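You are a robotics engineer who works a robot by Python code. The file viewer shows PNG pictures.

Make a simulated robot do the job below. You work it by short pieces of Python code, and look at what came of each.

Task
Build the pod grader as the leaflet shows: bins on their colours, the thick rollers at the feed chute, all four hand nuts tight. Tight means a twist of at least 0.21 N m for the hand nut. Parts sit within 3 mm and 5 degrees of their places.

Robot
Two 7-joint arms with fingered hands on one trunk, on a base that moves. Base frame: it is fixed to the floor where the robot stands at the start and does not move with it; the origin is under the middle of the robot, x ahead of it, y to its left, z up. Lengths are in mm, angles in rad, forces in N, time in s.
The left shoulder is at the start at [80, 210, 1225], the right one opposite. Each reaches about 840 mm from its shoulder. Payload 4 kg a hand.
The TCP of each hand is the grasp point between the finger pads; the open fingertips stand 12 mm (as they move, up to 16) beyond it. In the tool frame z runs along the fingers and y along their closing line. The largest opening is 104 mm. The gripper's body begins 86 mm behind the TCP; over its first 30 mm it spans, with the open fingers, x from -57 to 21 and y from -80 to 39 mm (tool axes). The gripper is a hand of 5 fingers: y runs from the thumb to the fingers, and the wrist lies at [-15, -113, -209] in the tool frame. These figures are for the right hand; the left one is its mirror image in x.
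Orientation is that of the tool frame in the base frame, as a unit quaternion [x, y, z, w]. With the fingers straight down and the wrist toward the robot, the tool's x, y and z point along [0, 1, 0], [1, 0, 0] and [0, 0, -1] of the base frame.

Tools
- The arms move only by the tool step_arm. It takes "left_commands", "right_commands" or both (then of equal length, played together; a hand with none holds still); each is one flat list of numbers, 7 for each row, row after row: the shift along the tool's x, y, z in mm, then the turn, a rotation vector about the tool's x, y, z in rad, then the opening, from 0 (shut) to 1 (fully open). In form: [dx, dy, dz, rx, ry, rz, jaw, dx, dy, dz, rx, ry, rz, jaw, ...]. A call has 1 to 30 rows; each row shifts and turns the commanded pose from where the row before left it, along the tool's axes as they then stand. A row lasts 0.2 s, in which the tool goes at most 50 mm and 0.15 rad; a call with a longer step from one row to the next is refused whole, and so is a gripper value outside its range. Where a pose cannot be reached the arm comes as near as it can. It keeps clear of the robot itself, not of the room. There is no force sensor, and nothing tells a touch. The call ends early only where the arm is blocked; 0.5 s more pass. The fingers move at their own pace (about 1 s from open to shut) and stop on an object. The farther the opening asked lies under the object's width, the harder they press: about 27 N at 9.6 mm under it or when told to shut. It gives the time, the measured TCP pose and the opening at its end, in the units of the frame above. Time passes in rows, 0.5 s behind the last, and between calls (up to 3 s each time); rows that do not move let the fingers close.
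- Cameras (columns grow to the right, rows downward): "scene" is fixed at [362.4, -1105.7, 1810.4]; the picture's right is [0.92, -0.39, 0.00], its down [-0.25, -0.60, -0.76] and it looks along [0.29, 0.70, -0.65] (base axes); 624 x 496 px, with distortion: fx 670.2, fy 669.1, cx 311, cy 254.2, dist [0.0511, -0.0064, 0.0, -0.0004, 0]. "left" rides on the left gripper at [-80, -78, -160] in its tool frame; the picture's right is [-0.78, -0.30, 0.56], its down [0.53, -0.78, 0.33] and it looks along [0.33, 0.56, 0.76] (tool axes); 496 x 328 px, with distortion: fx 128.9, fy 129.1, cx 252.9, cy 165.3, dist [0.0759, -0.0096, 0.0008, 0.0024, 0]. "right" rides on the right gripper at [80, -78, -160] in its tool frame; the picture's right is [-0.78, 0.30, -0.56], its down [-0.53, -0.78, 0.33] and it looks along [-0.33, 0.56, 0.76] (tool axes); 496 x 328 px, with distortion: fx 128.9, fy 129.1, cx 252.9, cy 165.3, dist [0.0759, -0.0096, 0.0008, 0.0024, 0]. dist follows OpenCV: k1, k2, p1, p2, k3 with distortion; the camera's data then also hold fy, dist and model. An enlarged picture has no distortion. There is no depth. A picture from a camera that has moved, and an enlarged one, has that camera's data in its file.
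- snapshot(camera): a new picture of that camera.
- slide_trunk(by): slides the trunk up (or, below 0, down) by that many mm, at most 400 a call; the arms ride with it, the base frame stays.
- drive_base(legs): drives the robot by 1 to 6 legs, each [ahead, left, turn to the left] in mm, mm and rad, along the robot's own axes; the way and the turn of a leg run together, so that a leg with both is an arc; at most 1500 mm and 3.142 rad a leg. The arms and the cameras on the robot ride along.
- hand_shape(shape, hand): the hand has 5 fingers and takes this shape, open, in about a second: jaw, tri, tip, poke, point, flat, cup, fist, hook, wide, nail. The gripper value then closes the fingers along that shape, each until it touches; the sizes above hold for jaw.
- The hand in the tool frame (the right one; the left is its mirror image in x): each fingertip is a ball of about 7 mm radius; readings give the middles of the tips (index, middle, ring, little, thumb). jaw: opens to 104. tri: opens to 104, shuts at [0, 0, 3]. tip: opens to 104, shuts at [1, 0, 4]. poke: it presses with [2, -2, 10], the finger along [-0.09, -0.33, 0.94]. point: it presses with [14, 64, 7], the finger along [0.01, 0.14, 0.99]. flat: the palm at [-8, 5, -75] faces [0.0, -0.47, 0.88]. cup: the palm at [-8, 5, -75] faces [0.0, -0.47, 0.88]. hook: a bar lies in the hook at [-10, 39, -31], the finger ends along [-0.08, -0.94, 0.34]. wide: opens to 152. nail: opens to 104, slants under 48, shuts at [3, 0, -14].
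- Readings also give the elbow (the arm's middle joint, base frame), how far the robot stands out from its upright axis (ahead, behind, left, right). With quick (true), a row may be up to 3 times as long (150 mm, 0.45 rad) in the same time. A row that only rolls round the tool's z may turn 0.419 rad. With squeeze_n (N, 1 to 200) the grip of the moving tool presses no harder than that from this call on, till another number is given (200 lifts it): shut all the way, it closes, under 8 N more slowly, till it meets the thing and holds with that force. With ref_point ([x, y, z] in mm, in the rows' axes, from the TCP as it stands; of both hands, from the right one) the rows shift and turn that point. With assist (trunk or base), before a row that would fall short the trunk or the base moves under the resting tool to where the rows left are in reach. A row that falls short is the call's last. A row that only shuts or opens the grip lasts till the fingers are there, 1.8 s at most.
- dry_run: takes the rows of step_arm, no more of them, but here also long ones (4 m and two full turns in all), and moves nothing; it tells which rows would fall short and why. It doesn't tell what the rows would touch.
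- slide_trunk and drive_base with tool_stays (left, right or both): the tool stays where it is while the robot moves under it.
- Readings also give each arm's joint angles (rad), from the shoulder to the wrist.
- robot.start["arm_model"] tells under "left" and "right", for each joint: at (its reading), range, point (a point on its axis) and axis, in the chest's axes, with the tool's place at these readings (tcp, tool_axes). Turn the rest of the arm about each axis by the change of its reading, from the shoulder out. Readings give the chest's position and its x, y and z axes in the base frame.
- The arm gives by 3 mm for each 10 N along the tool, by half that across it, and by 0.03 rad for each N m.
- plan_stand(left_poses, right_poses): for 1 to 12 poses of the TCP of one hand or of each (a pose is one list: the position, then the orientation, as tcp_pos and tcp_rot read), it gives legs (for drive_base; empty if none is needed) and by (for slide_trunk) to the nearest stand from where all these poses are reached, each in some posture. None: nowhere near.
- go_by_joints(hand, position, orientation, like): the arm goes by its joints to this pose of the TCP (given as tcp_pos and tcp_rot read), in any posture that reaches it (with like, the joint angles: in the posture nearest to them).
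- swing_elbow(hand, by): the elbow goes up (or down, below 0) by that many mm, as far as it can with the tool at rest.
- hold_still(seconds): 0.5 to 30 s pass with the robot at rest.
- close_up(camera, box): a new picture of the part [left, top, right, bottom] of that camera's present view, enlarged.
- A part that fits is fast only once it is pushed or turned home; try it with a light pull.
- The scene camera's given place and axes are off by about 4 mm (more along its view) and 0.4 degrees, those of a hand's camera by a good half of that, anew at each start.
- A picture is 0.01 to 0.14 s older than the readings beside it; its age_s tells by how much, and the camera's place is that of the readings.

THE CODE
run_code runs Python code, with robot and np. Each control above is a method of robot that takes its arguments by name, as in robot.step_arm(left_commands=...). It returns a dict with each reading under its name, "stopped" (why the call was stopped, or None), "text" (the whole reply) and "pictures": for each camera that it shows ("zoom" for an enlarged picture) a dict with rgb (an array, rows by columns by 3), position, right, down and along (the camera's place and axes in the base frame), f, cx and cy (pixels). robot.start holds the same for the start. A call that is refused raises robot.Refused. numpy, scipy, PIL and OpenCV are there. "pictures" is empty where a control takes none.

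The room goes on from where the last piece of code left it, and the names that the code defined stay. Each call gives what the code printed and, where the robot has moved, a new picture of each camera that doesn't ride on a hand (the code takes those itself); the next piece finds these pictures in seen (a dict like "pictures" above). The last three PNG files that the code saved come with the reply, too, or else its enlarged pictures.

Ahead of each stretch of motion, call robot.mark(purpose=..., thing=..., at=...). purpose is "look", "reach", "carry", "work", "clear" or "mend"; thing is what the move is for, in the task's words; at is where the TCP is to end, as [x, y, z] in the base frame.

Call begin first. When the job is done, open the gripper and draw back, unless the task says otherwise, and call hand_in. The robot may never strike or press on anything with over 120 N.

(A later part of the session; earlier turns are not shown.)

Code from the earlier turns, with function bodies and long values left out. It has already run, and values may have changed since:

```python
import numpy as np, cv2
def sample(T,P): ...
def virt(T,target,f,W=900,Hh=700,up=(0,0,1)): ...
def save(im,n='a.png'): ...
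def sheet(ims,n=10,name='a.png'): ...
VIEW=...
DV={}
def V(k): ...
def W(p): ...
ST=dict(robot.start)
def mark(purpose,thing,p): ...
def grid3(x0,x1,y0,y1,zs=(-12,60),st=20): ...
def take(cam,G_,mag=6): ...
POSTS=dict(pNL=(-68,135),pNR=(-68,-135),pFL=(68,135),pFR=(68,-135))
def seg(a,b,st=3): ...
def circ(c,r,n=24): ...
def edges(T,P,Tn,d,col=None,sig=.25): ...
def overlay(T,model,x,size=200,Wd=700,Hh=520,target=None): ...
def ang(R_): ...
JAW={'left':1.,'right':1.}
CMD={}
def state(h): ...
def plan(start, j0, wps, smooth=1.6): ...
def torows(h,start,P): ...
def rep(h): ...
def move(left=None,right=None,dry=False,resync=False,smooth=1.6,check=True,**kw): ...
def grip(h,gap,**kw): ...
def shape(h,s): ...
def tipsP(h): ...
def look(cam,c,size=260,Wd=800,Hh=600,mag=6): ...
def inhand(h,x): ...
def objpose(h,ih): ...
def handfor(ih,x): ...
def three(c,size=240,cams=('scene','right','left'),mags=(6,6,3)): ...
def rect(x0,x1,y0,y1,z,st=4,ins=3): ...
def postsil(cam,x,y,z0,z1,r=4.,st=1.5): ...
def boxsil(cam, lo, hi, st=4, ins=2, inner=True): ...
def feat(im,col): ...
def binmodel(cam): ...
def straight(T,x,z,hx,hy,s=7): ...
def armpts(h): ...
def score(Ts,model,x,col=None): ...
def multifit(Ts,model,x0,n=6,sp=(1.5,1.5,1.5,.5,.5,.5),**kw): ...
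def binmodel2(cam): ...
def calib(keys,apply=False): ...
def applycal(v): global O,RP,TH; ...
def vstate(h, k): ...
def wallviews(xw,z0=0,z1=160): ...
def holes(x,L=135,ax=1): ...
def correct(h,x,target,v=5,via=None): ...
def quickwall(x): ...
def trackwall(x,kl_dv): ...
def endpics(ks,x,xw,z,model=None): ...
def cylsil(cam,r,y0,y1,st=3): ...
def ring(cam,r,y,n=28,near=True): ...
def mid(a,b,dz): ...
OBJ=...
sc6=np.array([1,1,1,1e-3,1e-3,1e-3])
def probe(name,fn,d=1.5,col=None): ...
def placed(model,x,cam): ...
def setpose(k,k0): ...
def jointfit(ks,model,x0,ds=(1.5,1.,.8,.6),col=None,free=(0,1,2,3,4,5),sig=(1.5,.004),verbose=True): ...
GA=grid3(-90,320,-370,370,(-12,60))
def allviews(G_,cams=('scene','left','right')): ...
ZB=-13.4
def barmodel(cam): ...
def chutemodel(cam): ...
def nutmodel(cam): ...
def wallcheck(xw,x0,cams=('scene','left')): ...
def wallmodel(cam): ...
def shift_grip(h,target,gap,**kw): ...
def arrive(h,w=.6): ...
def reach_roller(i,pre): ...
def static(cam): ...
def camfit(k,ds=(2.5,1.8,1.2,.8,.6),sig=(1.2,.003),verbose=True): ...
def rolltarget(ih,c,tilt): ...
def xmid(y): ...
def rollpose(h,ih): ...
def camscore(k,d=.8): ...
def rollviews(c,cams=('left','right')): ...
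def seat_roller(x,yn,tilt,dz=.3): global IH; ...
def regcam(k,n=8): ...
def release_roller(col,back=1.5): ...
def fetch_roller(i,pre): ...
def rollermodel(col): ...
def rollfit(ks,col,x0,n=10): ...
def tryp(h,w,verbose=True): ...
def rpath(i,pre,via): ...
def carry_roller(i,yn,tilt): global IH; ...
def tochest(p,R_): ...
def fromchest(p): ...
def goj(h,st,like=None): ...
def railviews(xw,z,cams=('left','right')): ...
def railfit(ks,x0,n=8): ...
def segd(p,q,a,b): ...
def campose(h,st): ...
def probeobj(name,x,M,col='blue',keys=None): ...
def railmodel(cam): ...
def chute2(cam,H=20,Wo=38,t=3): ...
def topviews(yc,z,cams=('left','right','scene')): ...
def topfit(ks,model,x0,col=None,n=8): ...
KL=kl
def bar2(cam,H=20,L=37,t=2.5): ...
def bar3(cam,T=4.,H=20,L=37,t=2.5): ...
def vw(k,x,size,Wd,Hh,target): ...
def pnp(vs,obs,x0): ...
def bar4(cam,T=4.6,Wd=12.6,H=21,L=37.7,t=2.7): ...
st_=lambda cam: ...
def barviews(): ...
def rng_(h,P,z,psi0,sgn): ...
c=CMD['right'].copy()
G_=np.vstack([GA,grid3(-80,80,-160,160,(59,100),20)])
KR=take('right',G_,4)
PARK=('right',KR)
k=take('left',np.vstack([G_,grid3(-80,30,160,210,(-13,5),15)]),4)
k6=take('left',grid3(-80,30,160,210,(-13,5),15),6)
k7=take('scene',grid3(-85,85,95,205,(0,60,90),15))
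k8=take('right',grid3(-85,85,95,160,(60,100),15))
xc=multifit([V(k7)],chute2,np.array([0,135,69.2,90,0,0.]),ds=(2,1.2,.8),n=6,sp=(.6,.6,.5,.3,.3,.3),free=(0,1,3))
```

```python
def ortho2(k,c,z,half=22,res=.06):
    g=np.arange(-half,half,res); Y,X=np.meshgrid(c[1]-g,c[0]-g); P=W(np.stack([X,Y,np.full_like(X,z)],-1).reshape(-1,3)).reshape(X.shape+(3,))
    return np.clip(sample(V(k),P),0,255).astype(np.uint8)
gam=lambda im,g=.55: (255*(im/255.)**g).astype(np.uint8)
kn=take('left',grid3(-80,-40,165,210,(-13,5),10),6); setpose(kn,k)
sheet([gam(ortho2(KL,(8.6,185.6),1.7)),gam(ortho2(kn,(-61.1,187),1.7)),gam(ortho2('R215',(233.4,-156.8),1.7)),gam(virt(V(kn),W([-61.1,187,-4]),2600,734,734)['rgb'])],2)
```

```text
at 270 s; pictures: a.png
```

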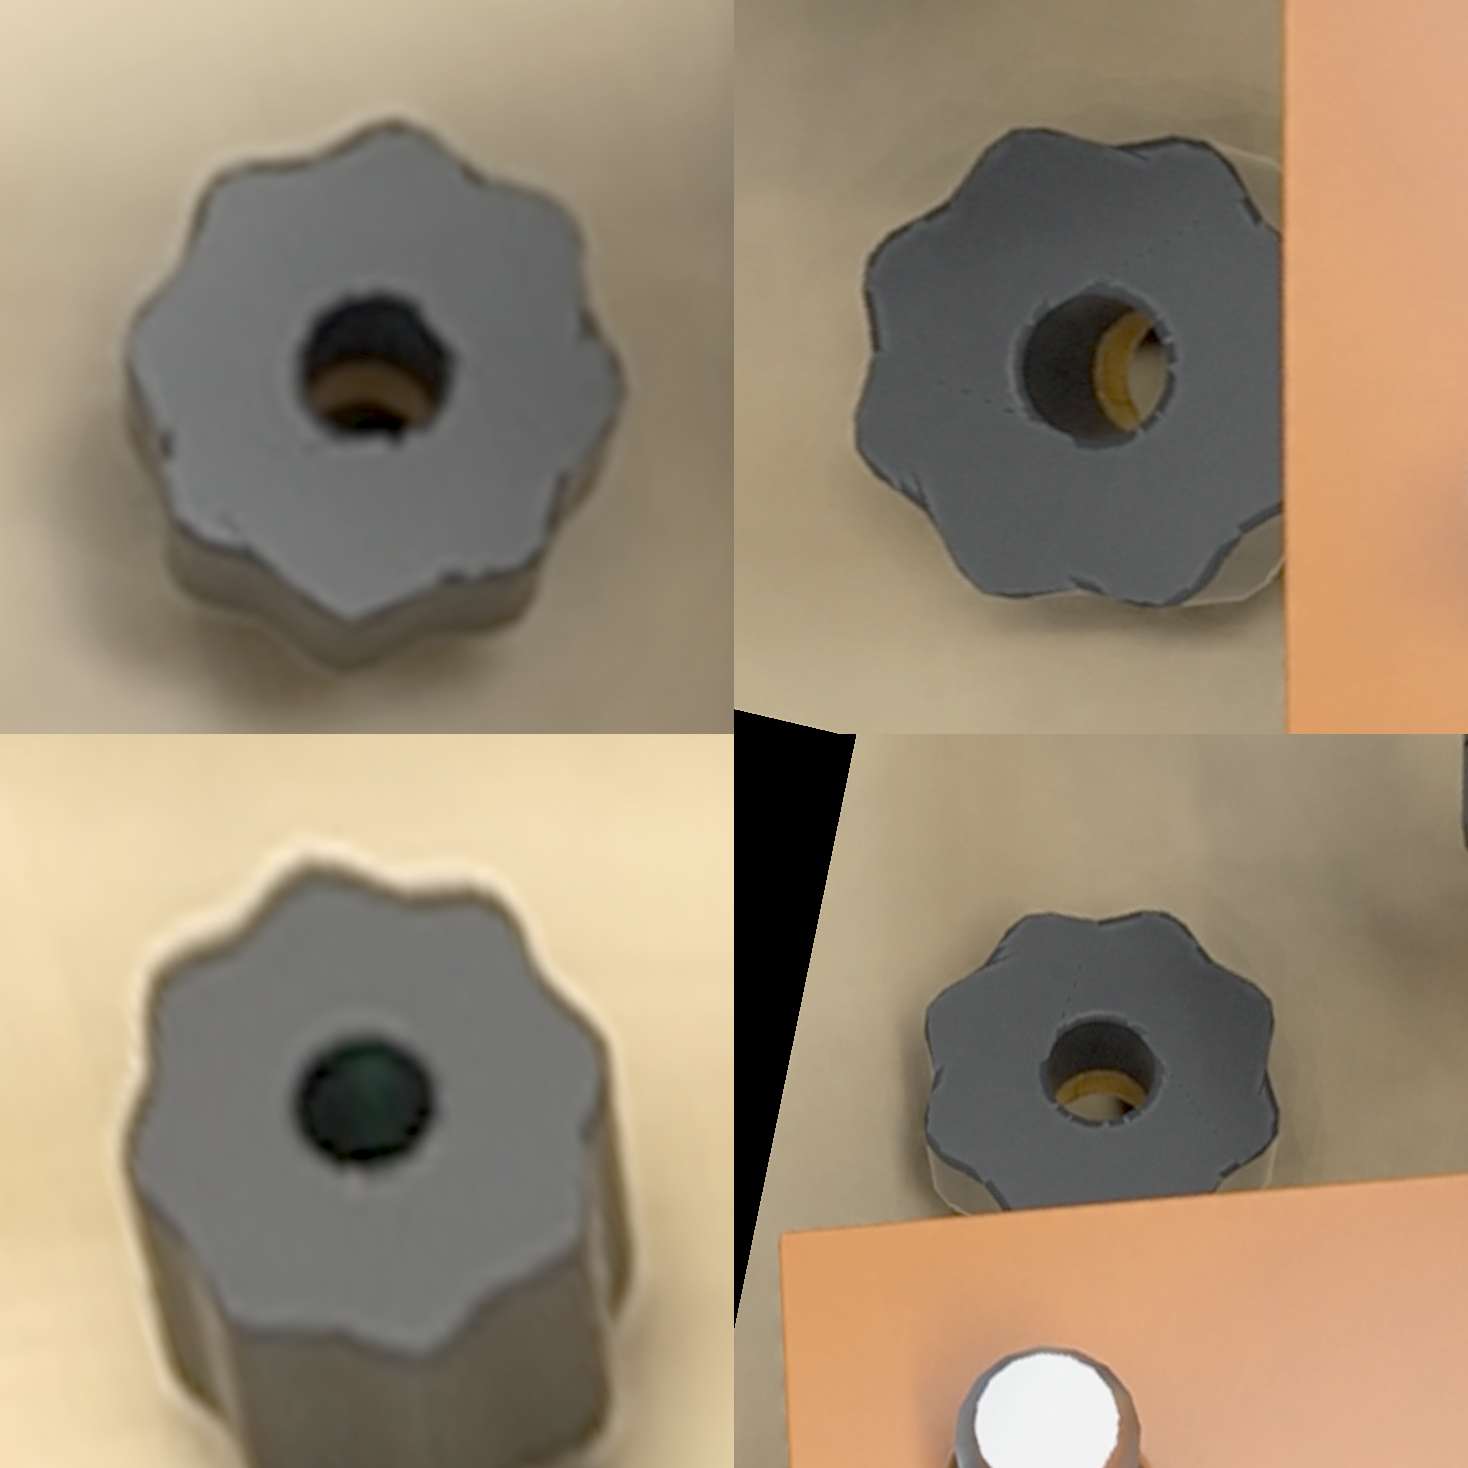

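```python
ZT=74.0
def chute3(cam,T=4.7,H=21,Wo=38.1,t=3.2):
    M=boxsil(cam,[-35.3,-80,0],[15.3,80,T],2,ins=1.5); M=M[~((M[:,0]>14)&(np.abs(M[:,1])<40)&(M[:,2]>1))]
    return np.vstack([M,circ([0,68,T],4.9,32),circ([0,-68,T],4.9,32),boxsil(cam,[-35.3,-Wo,T],[15.3,-Wo+t,H],2),boxsil(cam,[-35.3,Wo-t,T],[15.3,Wo,H],2),boxsil(cam,[15.3-t,-Wo,T],[15.3,Wo,H],2)])
OBJ['chute']=[chute3,np.array([0.3,135.2,69.3,90,0,0.])]
BOXES=[([-75.5,-147.7,0],[-60.3,147.7,68.6]),([60.3,-148,0],[75.5,147,68.6]),([-79.6,100.5,69.6],[79.6,150,73.7]),([-79.5,-147.7,69.5],[79.5,-123.3,73.5]),
       ([-37.7,100.5,73],[-35.2,150,89.8]),([35.5,100.5,73],[38,150,89.8]),([-37.7,147.8,73],[38,150,89.8]),([-37.3,-137.8,73],[37.3,-133.2,89.8]),([-58,-105,20],[58,106,58])]
def visible(M,cam):
    P=M[:,:3]; D=cam-P; ok=np.ones(len(P),bool); L=np.linalg.norm(D,axis=1)
    for lo,hi in BOXES:
        with np.errstate(divide='ignore',invalid='ignore'):
            t1=(np.array(lo)-P)/D; t2=(np.array(hi)-P)/D
        tn=np.minimum(t1,t2).max(1); tf=np.maximum(t1,t2).min(1)
        ok&=~((tf>np.maximum(tn,0)+.8/L)&(tn<1))
    return M[ok]
def nut2(cam,H=15,hole=True):
    th=np.linspace(0,2*np.pi,96,endpoint=False); r=13.95+.85*np.cos(8*th)+.12*np.cos(16*th); dr=-6.8*np.sin(8*th)-1.9*np.sin(16*th)
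    p=np.c_[r*np.cos(th),r*np.sin(th)]; t=np.c_[dr*np.cos(th)-p[:,1],dr*np.sin(th)+p[:,0]]; t/=np.linalg.norm(t,axis=1)[:,None]
    top=np.c_[p,np.full(96,H),t,np.zeros(96)]; d=cam[:2]/np.linalg.norm(cam[:2]); fr=(p@d)>5
    bot=np.c_[p,np.zeros(96),t,np.zeros(96)][fr]; n=np.array([-d[1],d[0]]); s=p@n
    sil=[seg([*p[i],1],[*p[i],H-1],1.) for i in(s.argmax(),s.argmin())]
    return np.vstack([top,bot]+sil+([circ([0,0,H],4.6,32)] if hole else []))
NUTON={}
def static(cam):
    out=[]
    for k_,P in POSTS.items():
        if k_ in NUTON: continue
        out+=[postsil(cam,*P,75,86.5,st=.5),circ([*P,88.7],2.9,24)]
    for n,(m,x_) in OBJ.items():
        if n[0]=='R': continue
        M=placed(m,x_,cam); M=M[M[:,2]>ZB+1.5]
        if n in('wN','wF'): M=M[(M[:,2]<58)&(M[:,2]>1)]
        if n in('railA','railB'): M=M[~((np.abs(np.abs(M[:,1])-135)<5.5)&(np.abs(np.abs(M[:,0])-68)<5.8))]
        out.append(M)
    if cam[1]<151: out.append(seg([-80,151,-.2],[80,151,-.2],8))
    if cam[1]>-151: out.append(seg([-80,-151,-.2],[80,-151,-.2],8))
    return visible(np.vstack(out),cam)
def regcam2(k,n=14,init=()):
    rng=np.random.default_rng(1); res=[]; inits=[np.zeros(6)]+([DV[k].copy()] if k in DV else [])+list(init)
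    for i in range(n):
        t=rng.normal(size=3)*1.3*(i>=len(inits)); w=rng.normal(size=3)*.003*(i>=len(inits))
        base=inits[i] if i<len(inits) else max(res,key=lambda a:a[0])[1]
        DV[k]=base+np.r_[t-np.cross(w,[0,0,190]),w]; camfit(k,ds=(3,2,1.4,1,.7),sig=(2.5,.006),verbose=False); res.append((camscore(k),DV[k].copy()))
        if i>=5 and np.sort([r[0] for r in res])[-4]>.97*max(r[0] for r in res): break
    res.sort(key=lambda a:-a[0]); DV[k]=res[0][1]; h=VIEW[k]['cam']
    print(k,'scores',[int(r[0]) for r in res],'dv',np.round(DV[k]/sc6,1).tolist())
kL=k
for kk in(KR,kL): regcam2(kk)
print(vstate('left',kL),vstate('right',KR))
sheet([overlay(V(k7),static,np.zeros(6),200,900,700,target=[0,130,75]),overlay(V(KR),static,np.zeros(6),200,900,700,target=[0,130,75]),overlay(V(KR),static,np.zeros(6),200,900,700,target=[0,-130,75]),overlay(V(kL),static,np.zeros(6),200,900,700,target=[0,130,75])],2)
```

```text
R226 scores [903, 902, 901, 893, 652, 476] dv [1.1, -1.9, 3.6, 0.1, 4.2, -1.3]
L227 scores [531, 531, 531, 530, 529, 308] dv [-0.5, -0.4, 2.5, -0.8, -1.2, 0.3]
[  9.3 187.5  32.3  -0.2   0.3   0.1] [   2.6 -145.6  135.3   87.6    0.2   -0.1]
at 270 s; pictures: a.png
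```

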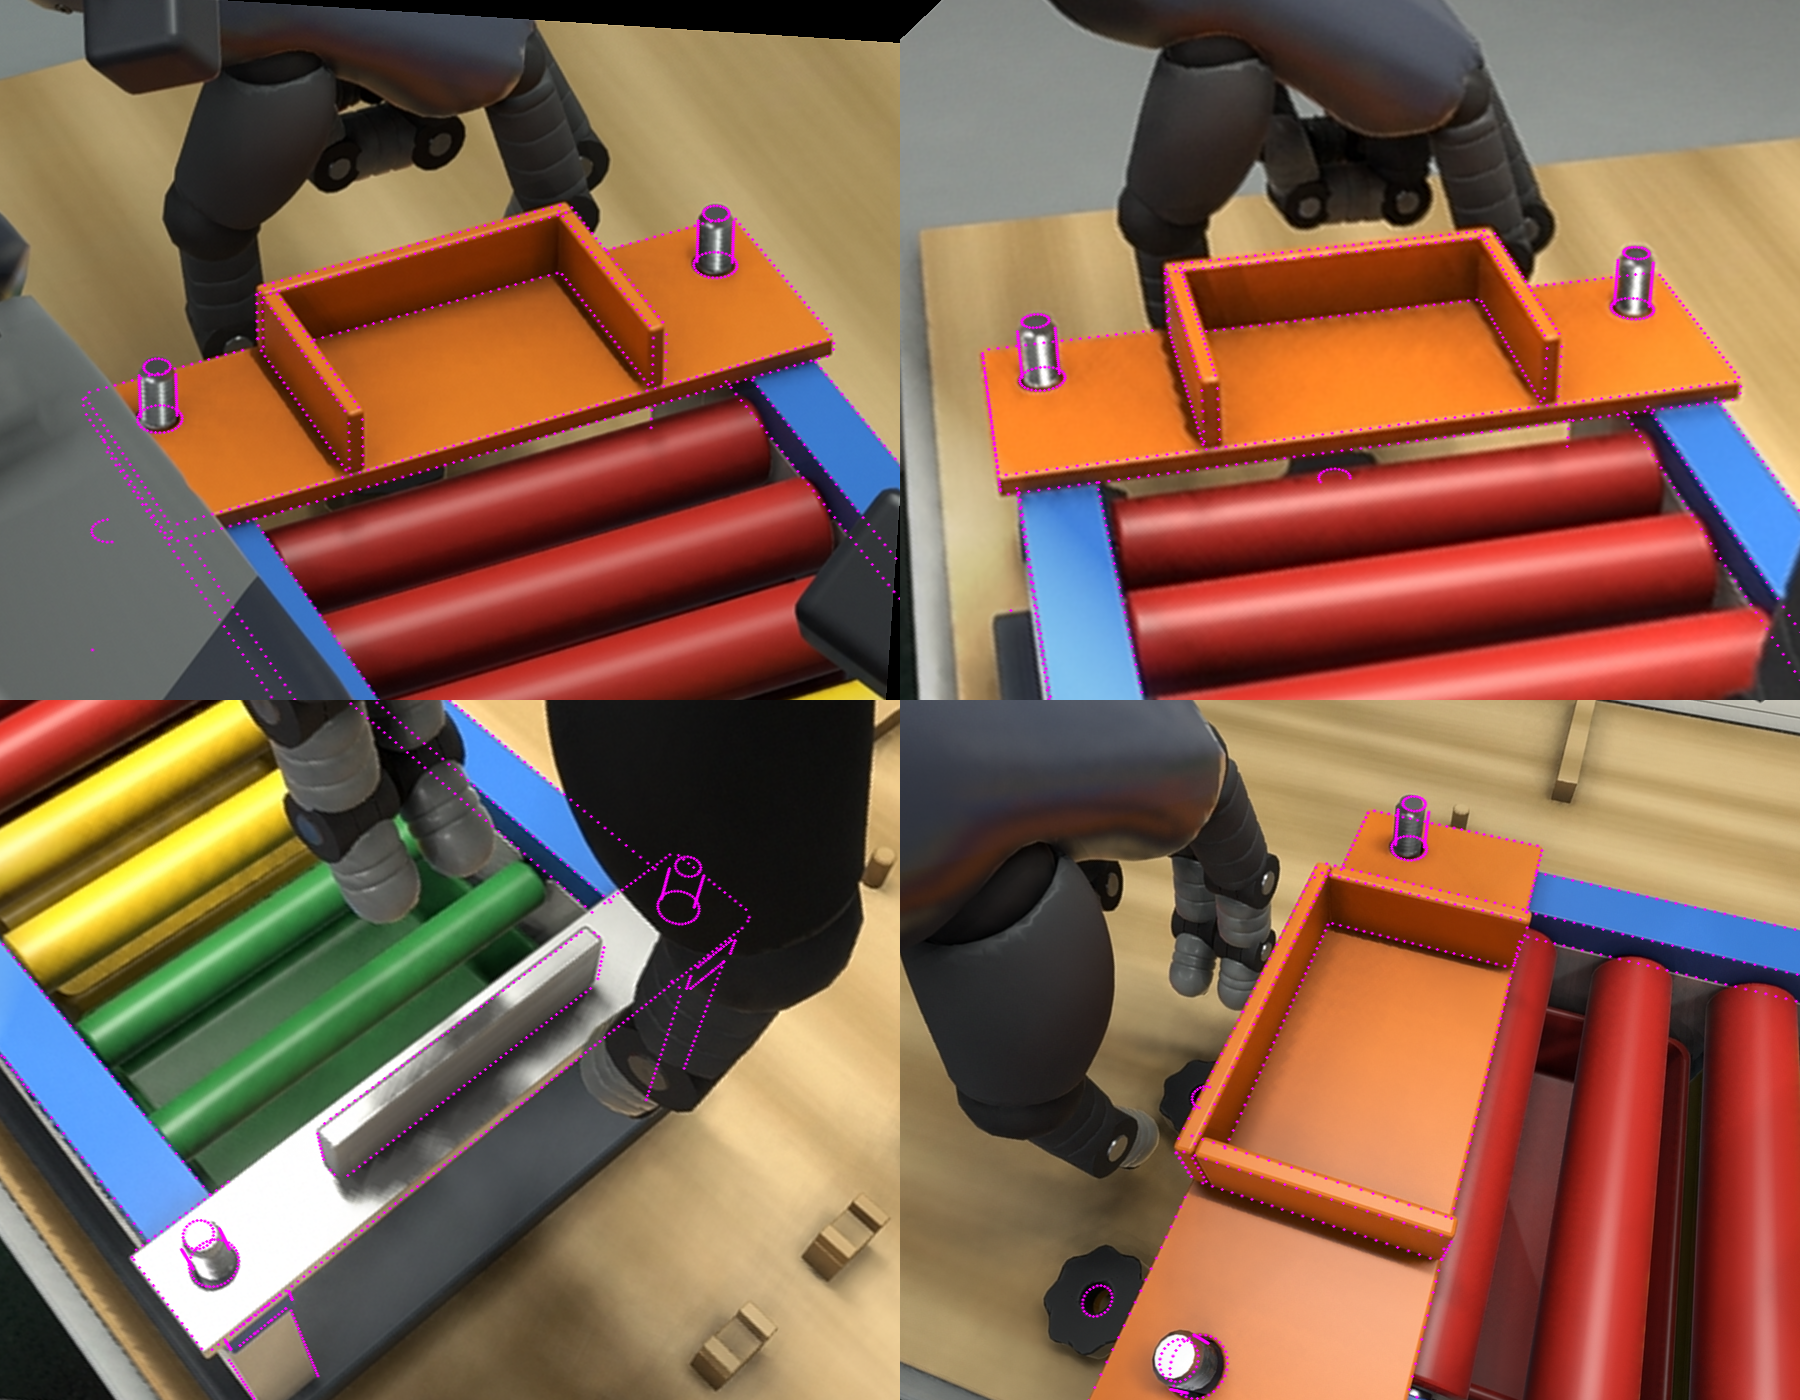

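```python
for n,kk,a in(('n1',[KL],-4.6),('n2',[kn,KL],16)):
    if n=='n2': setpose(kn,kL)
    x0=OBJ[n][1].copy(); x0[3]=a
    xn=multifit([V(q) for q in kk],nut2,x0,ds=(1.5,1,.7),n=4,sp=(.5,.5,0,4,0,0),free=(0,1,3)); OBJ[n]=[nut2,xn]
move(left=[(7.2,183,3.2,-3,0,0,42,10)],smooth=1.)
k=take('left',np.vstack([G_,grid3(-80,30,160,210,(-13,5),15)]),4); regcam2(k); print(vstate('left',k)); print(tipsP('left')[[0,1,4]])
k6=take('left',grid3(-80,30,160,210,(-13,5),15),6); setpose(k6,k)
k8=take('right',grid3(-30,45,160,210,(-13,20),15)); setpose(k8,KR)
sheet([overlay(V(k6),nut2,OBJ['n1'][1],130,900,700),overlay(V(k8),nut2,OBJ['n1'][1],100,900,700)],2)
```

```text
117 [8.7, 185.15, -13.29, -6.49, 0.0, 0.0]
  116 [8.71, 185.13, -13.29, -6.31, 0.0, 0.0]
  116 [8.71, 185.12, -13.29, -6.26, 0.0, 0.0]
  195 [-60.75, 187.06, -13.28, 18.72, 0.0, 0.0]
  195 [-60.77, 187.08, -13.28, 18.87, 0.0, 0.0]
  184 [-60.66, 187.1, -13.28, 17.54, 0.0, 0.0]
t 271.6 5 rows
left at [8.42, 185.36, 3.24, -3.03, 0.16, -0.01] gap 42.8 elbow [-404.7  185.7  163. ] q [0.401, -0.229, -0.36, 1.883, 0.002, -1.023, -0.133]
   err [1.22, 2.36, 0.04, -0.03, 0.16, -0.01]
L232 scores [555, 555, 555, 554, 554, 351] dv [0.8, -0.5, 0.8, 0.9, 1.0, -1.8]
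[  9.  184.5   2.2  -3.    0.2  -0.1]
[[ 35.9 175.1  -0.1]
 [ 36.6 192.1  -1. ]
 [-20.4 187.   -0.2]]
at 272 s; pictures: scene, a.png
```

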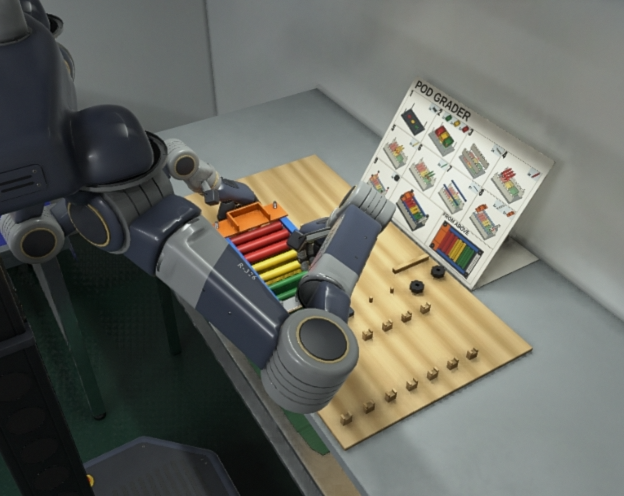

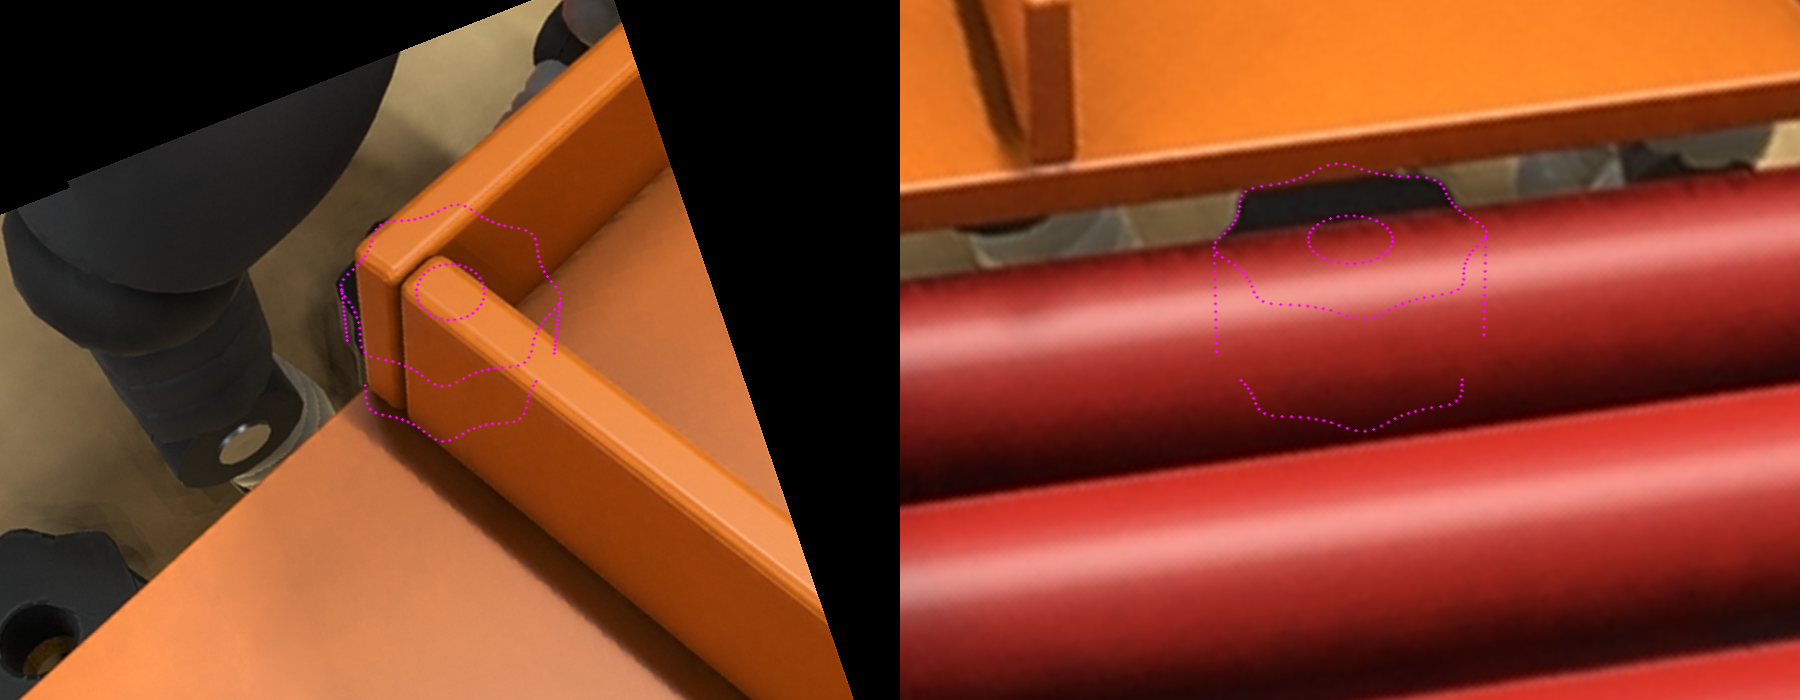

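```python
shift_grip('left',[6.2,183.3,1.4,-3,0,0],0,squeeze_n=10)
xn1=OBJ.pop('n1')[1]
mark('carry','hand nut',[68,135,108])
move(left=[(6.2,184,60,-3,0,0,None,20),(15,180,120,5,0,0,None,30,.1),(66,135,122,90,0,0,None,30,.14),(68,133.5,109,100,0,0,None,8,.1)],smooth=1.3)
def nutviews(h,P,z=95,scene=True):
    Gn=grid3(P[0]-30,P[0]+30,P[1]-30,P[1]+30,(70,z,z+25),10)
    k=take(h,np.vstack([G_,Gn]),4); regcam2(k); a=take(h,Gn,6); setpose(a,k); ks=[a]
    b=take(PARK[0],Gn,6); setpose(b,PARK[1]); ks.append(b)
    if scene: ks.append(take('scene',Gn,6))
    return k,ks
def nutshow(ks,x,P,size=70):
    m=lambda cam: np.vstack([placed(nut2,x,cam),postsil(cam,*P,75,86.5,st=.7),circ([*P,88.7],2.9,24)])
    ims=[]
    for k in ks:
        im=overlay(V(k),m,np.zeros(6),size,900,700,target=[*P,x[2]+3]); ims.append(gam(im,.7))
    sheet(ims,2)
P=(68,135); k,ks=nutviews('left',P); print(vstate('left',k),ST['left_fingertips'])
x=multifit([V(q) for q in ks],nut2,np.array([68,135,94,xn1[3]+103,0,0.]),ds=(3,2,1.2,.8),n=12,sp=(1,1,1,5,2,2)); nutshow(ks,x,P)
```

```text
left at [7.72, 185.47, 0.24, -3.03, 0.08, 0.08] gap 23.8 elbow [-404.1  185.1  164.9] q [0.403, -0.236, -0.354, 1.88, 0.003, -1.014, -0.14]
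   err [1.52, 2.17, -1.16, -0.03, 0.08, 0.08]
   tips [[-9.7, 17.9, 4.0], [8.1, 16.9, 4.5], [24.3, -7.1, -56.7], [35.7, -7.7, -64.4], [-0.3, -21.0, 2.8]]
t 277.4 19 rows
left at [67.94, 133.43, 109.84, 99.89, -0.0, 0.0] gap 22.0 elbow [-209.2   66.3  212.6] q [-0.855, 0.716, 0.66, 1.29, -1.107, -2.019, 1.679]
   err [-0.06, -0.07, 0.84, -0.11, -0.0, 0.0]
L235 scores [453, 452, 452, 452, 449, 253] dv [2.4, -2.9, 5.6, -6.3, -10.7, 14.5]
[ 66.2 137.5 106.5  99.7  -0.2   1. ] [[-8.8, 17.1, 4.5], [8.8, 17.6, 2.6], [25.3, -3.8, -65.9], [36.2, -6.8, -71.8], [0.7, -19.4, 2.8]]
  232 [70.24, 136.58, 94.9, 96.88, -0.61, 0.82]
  229 [70.3, 136.7, 94.83, 97.13, -1.0, 0.56]
  227 [69.94, 136.23, 95.25, 98.11, 0.28, 3.38]
at 277 s; pictures: scene, a.png
```

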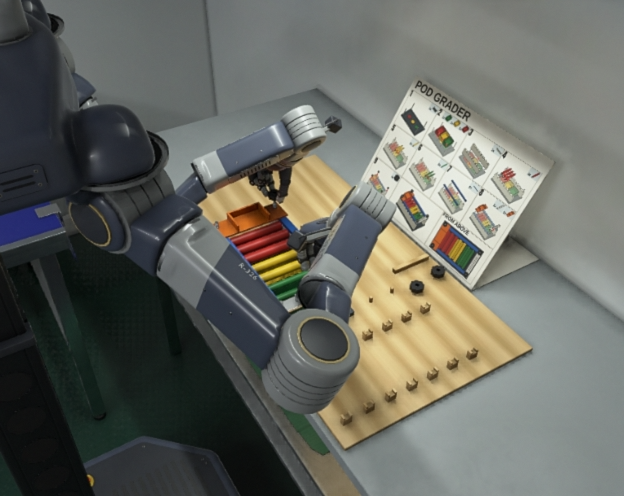

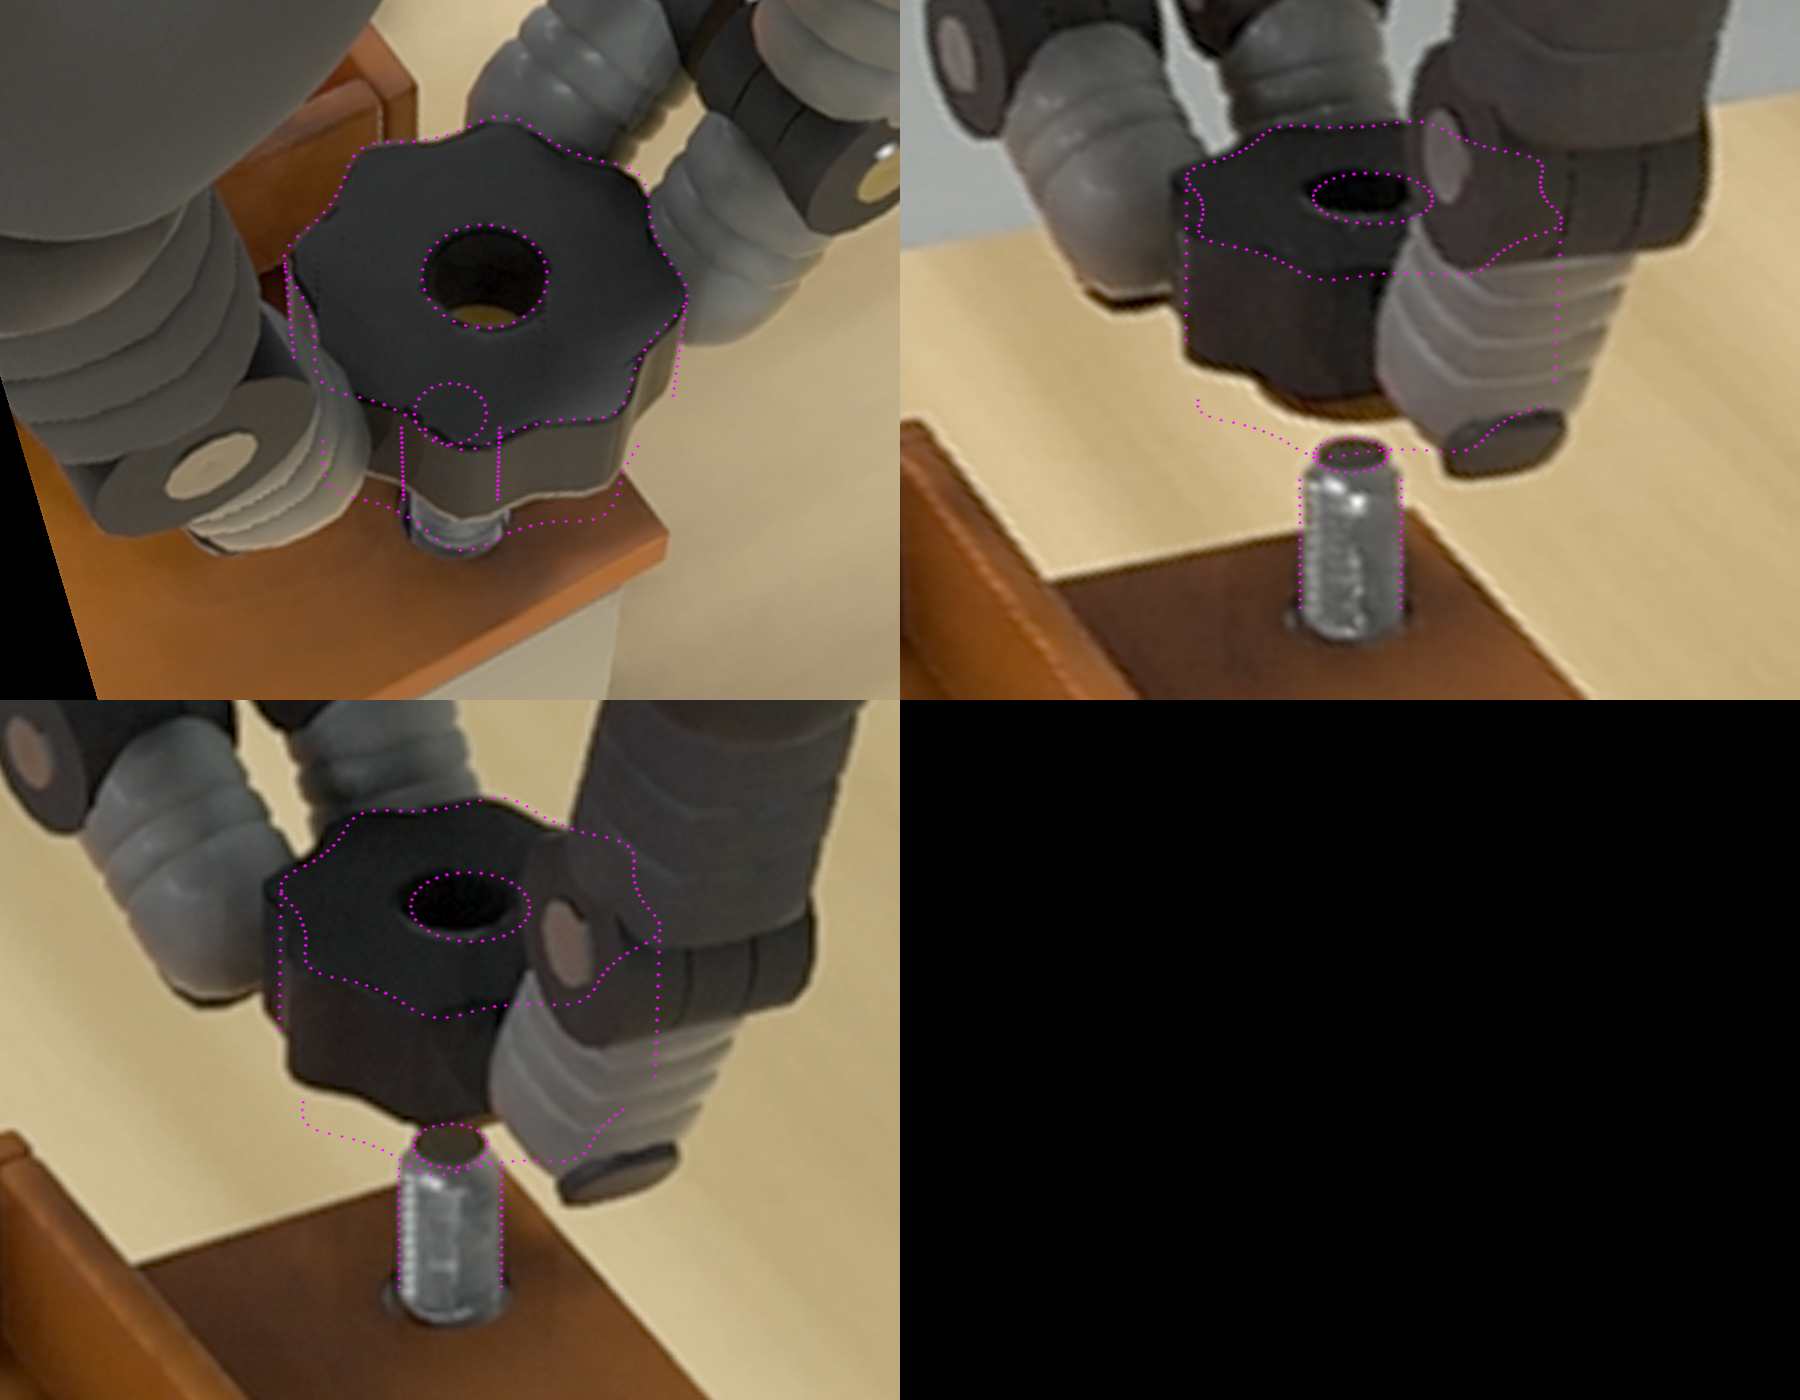

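```python
def nut2(cam,H=15,B=4.2,hole=True,rb=9):
    th=np.linspace(0,2*np.pi,96,endpoint=False); r=13.95+.85*np.cos(8*th)+.12*np.cos(16*th); dr=-6.8*np.sin(8*th)-1.9*np.sin(16*th)
    p=np.c_[r*np.cos(th),r*np.sin(th)]; t=np.c_[dr*np.cos(th)-p[:,1],dr*np.sin(th)+p[:,0]]; t/=np.linalg.norm(t,axis=1)[:,None]
    top=np.c_[p,np.full(96,H),t,np.zeros(96)]; d=cam[:2]/np.linalg.norm(cam[:2]); fr=(p@d)>4
    bot=np.c_[p,np.full(96,B),t,np.zeros(96)][fr]; n=np.array([-d[1],d[0]]); s=p@n
    sil=[seg([*p[i],B+.7],[*p[i],H-.7],.7) for i in(s.argmax(),s.argmin())]
    C=circ([0,0,0],rb,48); u=cam/np.linalg.norm(cam); q=C[:,:2]+u[:2]/u[2]*B
    return np.vstack([top,bot,C[np.linalg.norm(q,axis=1)>14.5]]+sil+([circ([0,0,H],4.6,32)] if hole else []))
for n in('n2',): OBJ[n][0]=nut2
x=multifit([V(q) for q in ks[1:]],nut2,np.array([69,136.5,95,98,0,0.]),ds=(2,1.2,.8),n=8,sp=(1,1,1,5,1,1))
DV[k]=np.zeros(6); regcam2(k,n=20); setpose(ks[0],k); print(vstate('left',k))
x=multifit([V(q) for q in ks],nut2,x,ds=(2,1.2,.8),n=8,sp=(.6,.6,.6,3,1,1))
nutshow(ks,x,P); a_=cv2.imread('a.png')[...,::-1].copy()
a_[700:,900:]=overlay(V(k),static,np.zeros(6),260,900,700,target=[20,100,70]); save(a_)
```

```text
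215 [69.18, 136.9, 95.16, 97.47, 1.0, 0.34]
  215 [69.19, 136.97, 95.12, 97.43, 0.85, 0.43]
  215 [69.21, 137.01, 95.09, 97.45, 0.8, 0.44]
L235 scores [455, 455, 455, 451, 451, 255] dv [2.5, -3.0, 5.7, -6.6, -11.0, 14.6]
[ 66.2 137.6 106.4  99.7  -0.2   1.1]
  267 [69.29, 137.21, 94.89, 100.37, -1.6, 2.05]
  265 [69.33, 137.17, 94.88, 99.57, -1.48, 2.0]
  263 [69.56, 137.24, 94.7, 96.38, -1.75, 1.9]
at 277 s; pictures: a.png
```

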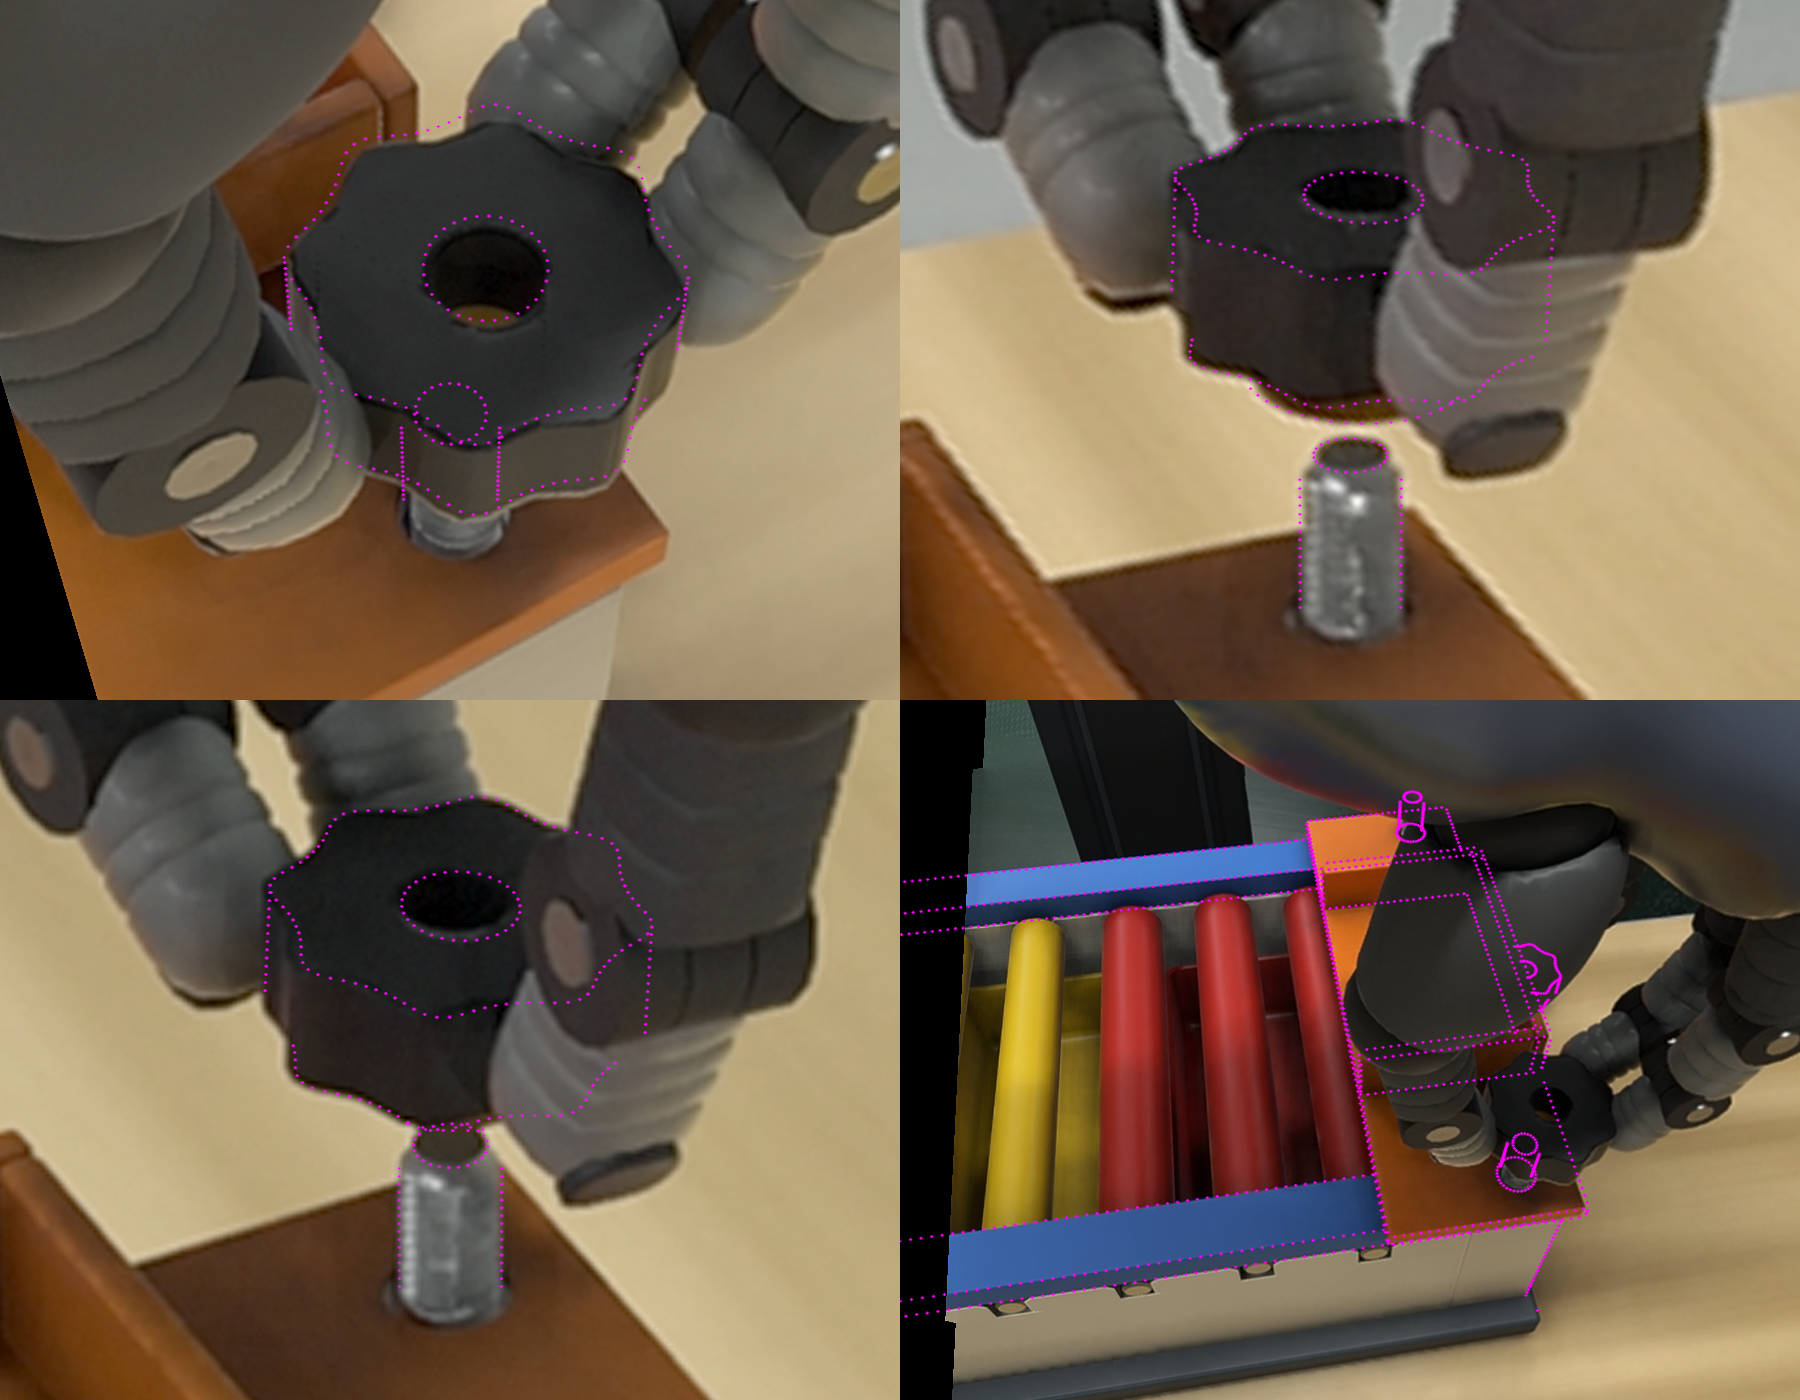

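```python
c=CMD['left'].copy()
move(left=[(c[0]-1.1,c[1]-1.8,c[2]-5.2,c[3]-4,0,0,None,3,.04)],smooth=.8)
k,ks=nutviews('left',P,90); print(vstate('left',k),ST['left_fingertips'])
x=multifit([V(q) for q in ks[1:]],nut2,np.array([68,135,90,94,0,0.]),ds=(2,1.2,.8),n=8,sp=(1,1,1,5,1,1)); nutshow(ks,x,P)
```

```text
t 278.4 3 rows
left at [67.42, 134.01, 103.34, 96.07, -0.24, -0.09] gap 21.8 elbow [-224.1   58.   215. ] q [-0.929, 0.714, 0.756, 1.319, -1.155, -1.948, 1.616]
   err [0.52, 2.31, -0.46, 0.07, -0.24, -0.09]
L239 scores [425, 424, 424, 424, 412, 189] dv [2.7, -4.2, 5.1, -9.6, -10.0, 7.4]
[ 67.  138.3 100.2  96.2  -0.5   0.8] [[-8.8, 17.1, 4.5], [7.7, 17.1, 3.8], [25.3, -3.8, -65.9], [36.2, -6.8, -71.8], [-0.4, -20.2, 2.9]]
  191 [68.73, 135.93, 89.98, 92.38, 0.76, -2.02]
  189 [68.78, 136.24, 89.79, 93.83, -0.09, -1.69]
  188 [68.79, 136.24, 89.79, 93.94, -0.09, -1.67]
at 278 s; pictures: scene, a.png
```

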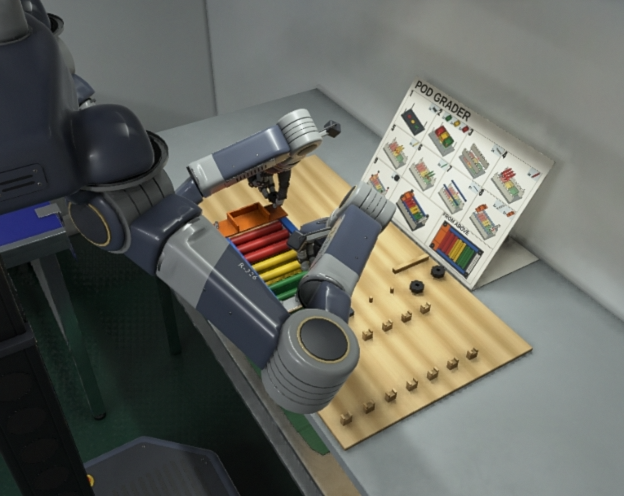

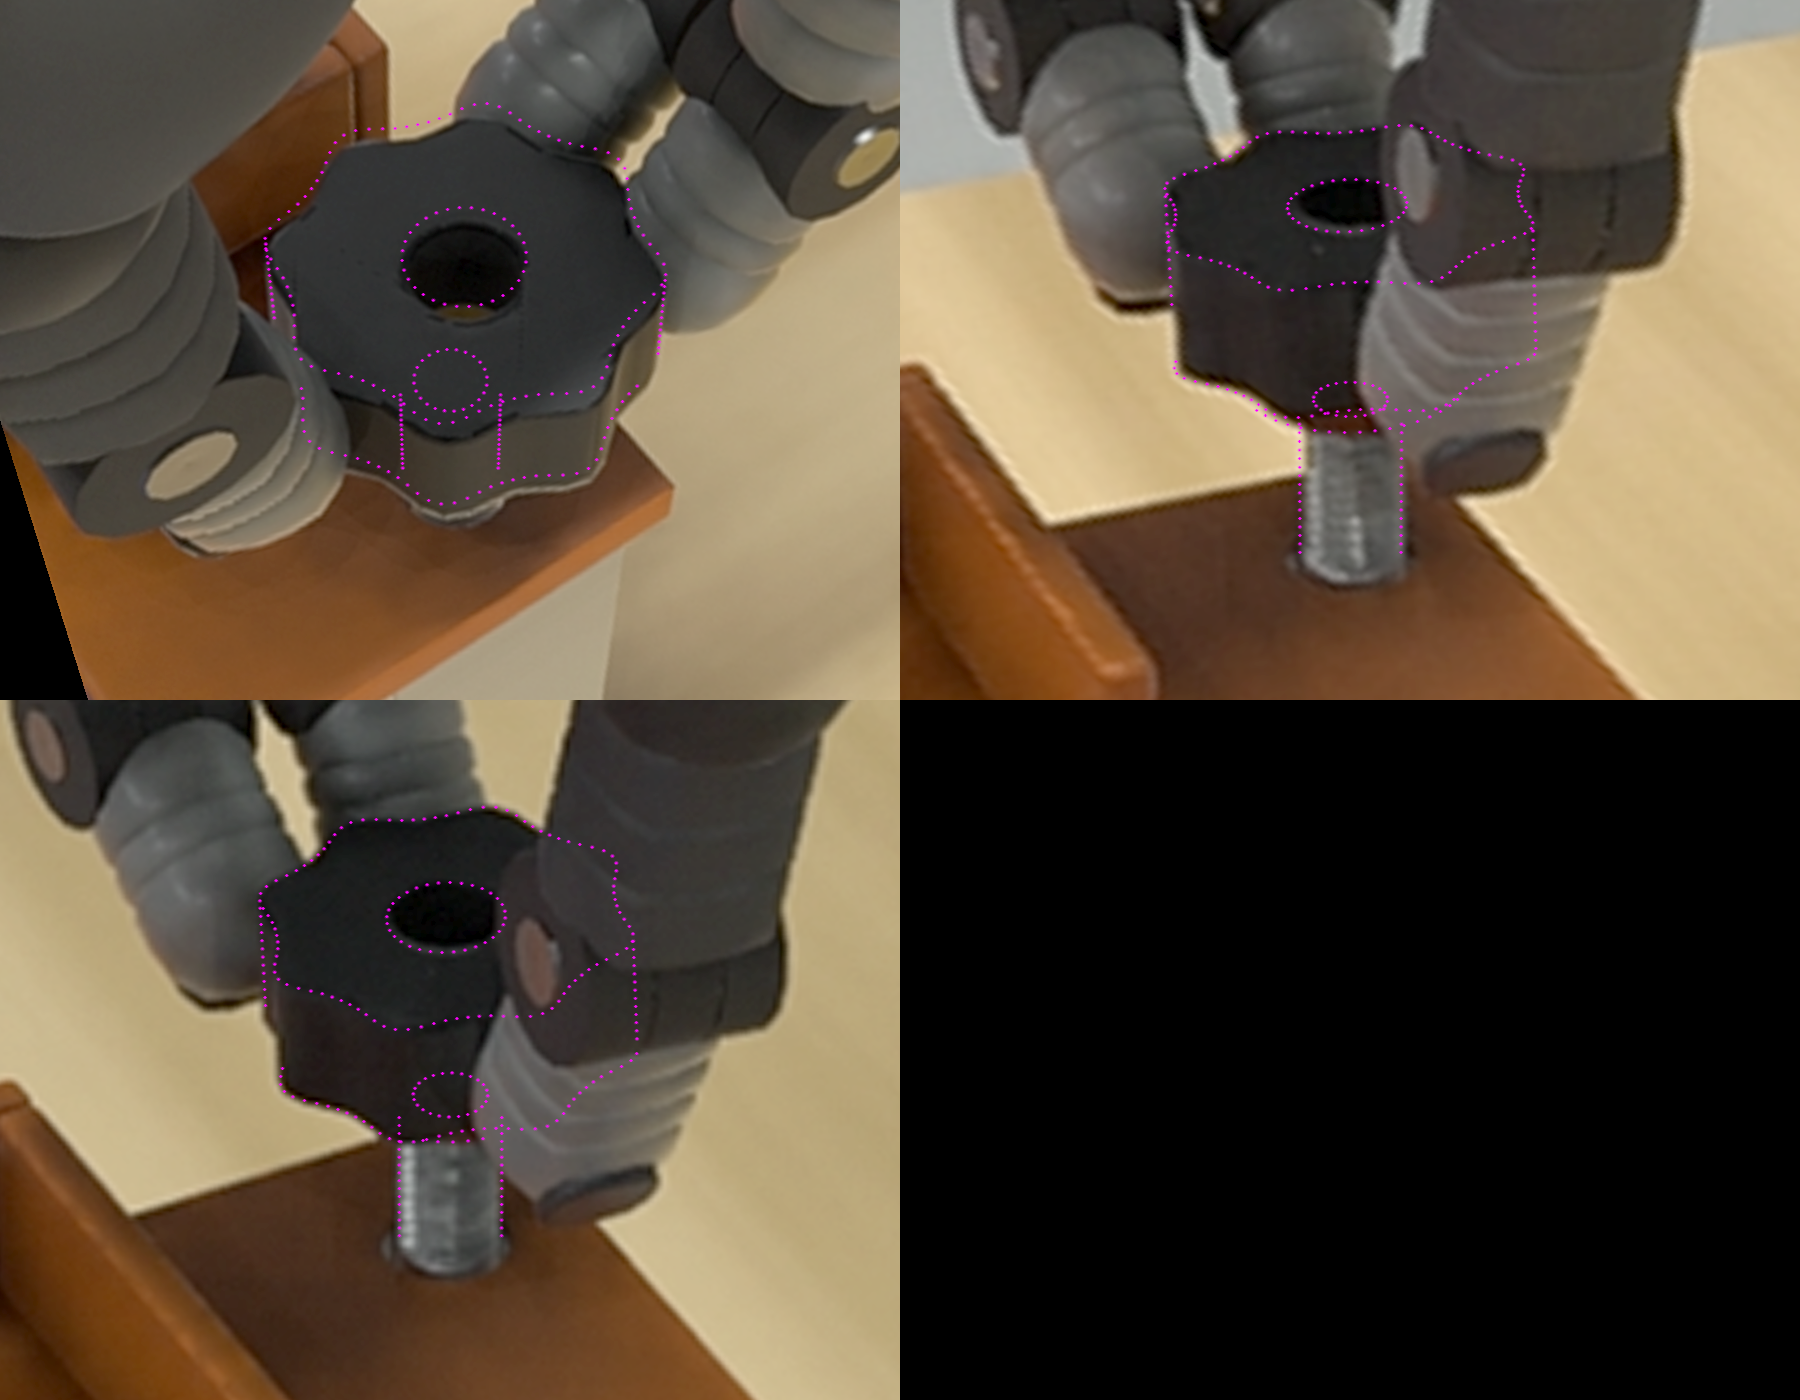

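```python
c=CMD['left'].copy()
move(left=[(c[0]-.5,c[1]-.6,c[2]-5,c[3],0,0,None,2,.04)],smooth=.8)
k,ks=nutviews('left',P,86); print(vstate('left',k),ST['left_fingertips'])
x=multifit([V(q) for q in ks[1:]],nut2,np.array([68,135,86,94,0,0.]),ds=(2,1.2,.8),n=8,sp=(.6,.6,1,5,1,1)); nutshow(ks,x,P)
```

```text
t 279.4 4 rows
left at [66.91, 132.57, 98.24, 96.07, -0.24, -0.09] gap 22.2 elbow [-230.6   39.6  225.7] q [-1.002, 0.756, 0.899, 1.316, -1.244, -1.878, 1.602]
   err [0.51, 1.47, -0.56, 0.07, -0.24, -0.09]
L243 scores [405, 405, 405, 404, 403, 294] dv [0.5, -3.6, 3.0, -3.4, -3.6, 3.5]
[ 66.8 136.6  97.1  96.1  -0.3   0.2] [[-8.8, 17.1, 4.5], [7.7, 17.1, 3.8], [25.3, -3.8, -65.9], [36.2, -6.8, -71.8], [-0.4, -20.2, 2.9]]
  203 [68.04, 135.78, 84.71, 93.12, 0.99, -2.92]
  202 [68.05, 135.81, 84.68, 93.11, 0.93, -2.84]
  202 [68.05, 135.92, 84.6, 92.88, 0.8, -2.75]
at 279 s; pictures: scene, a.png
```

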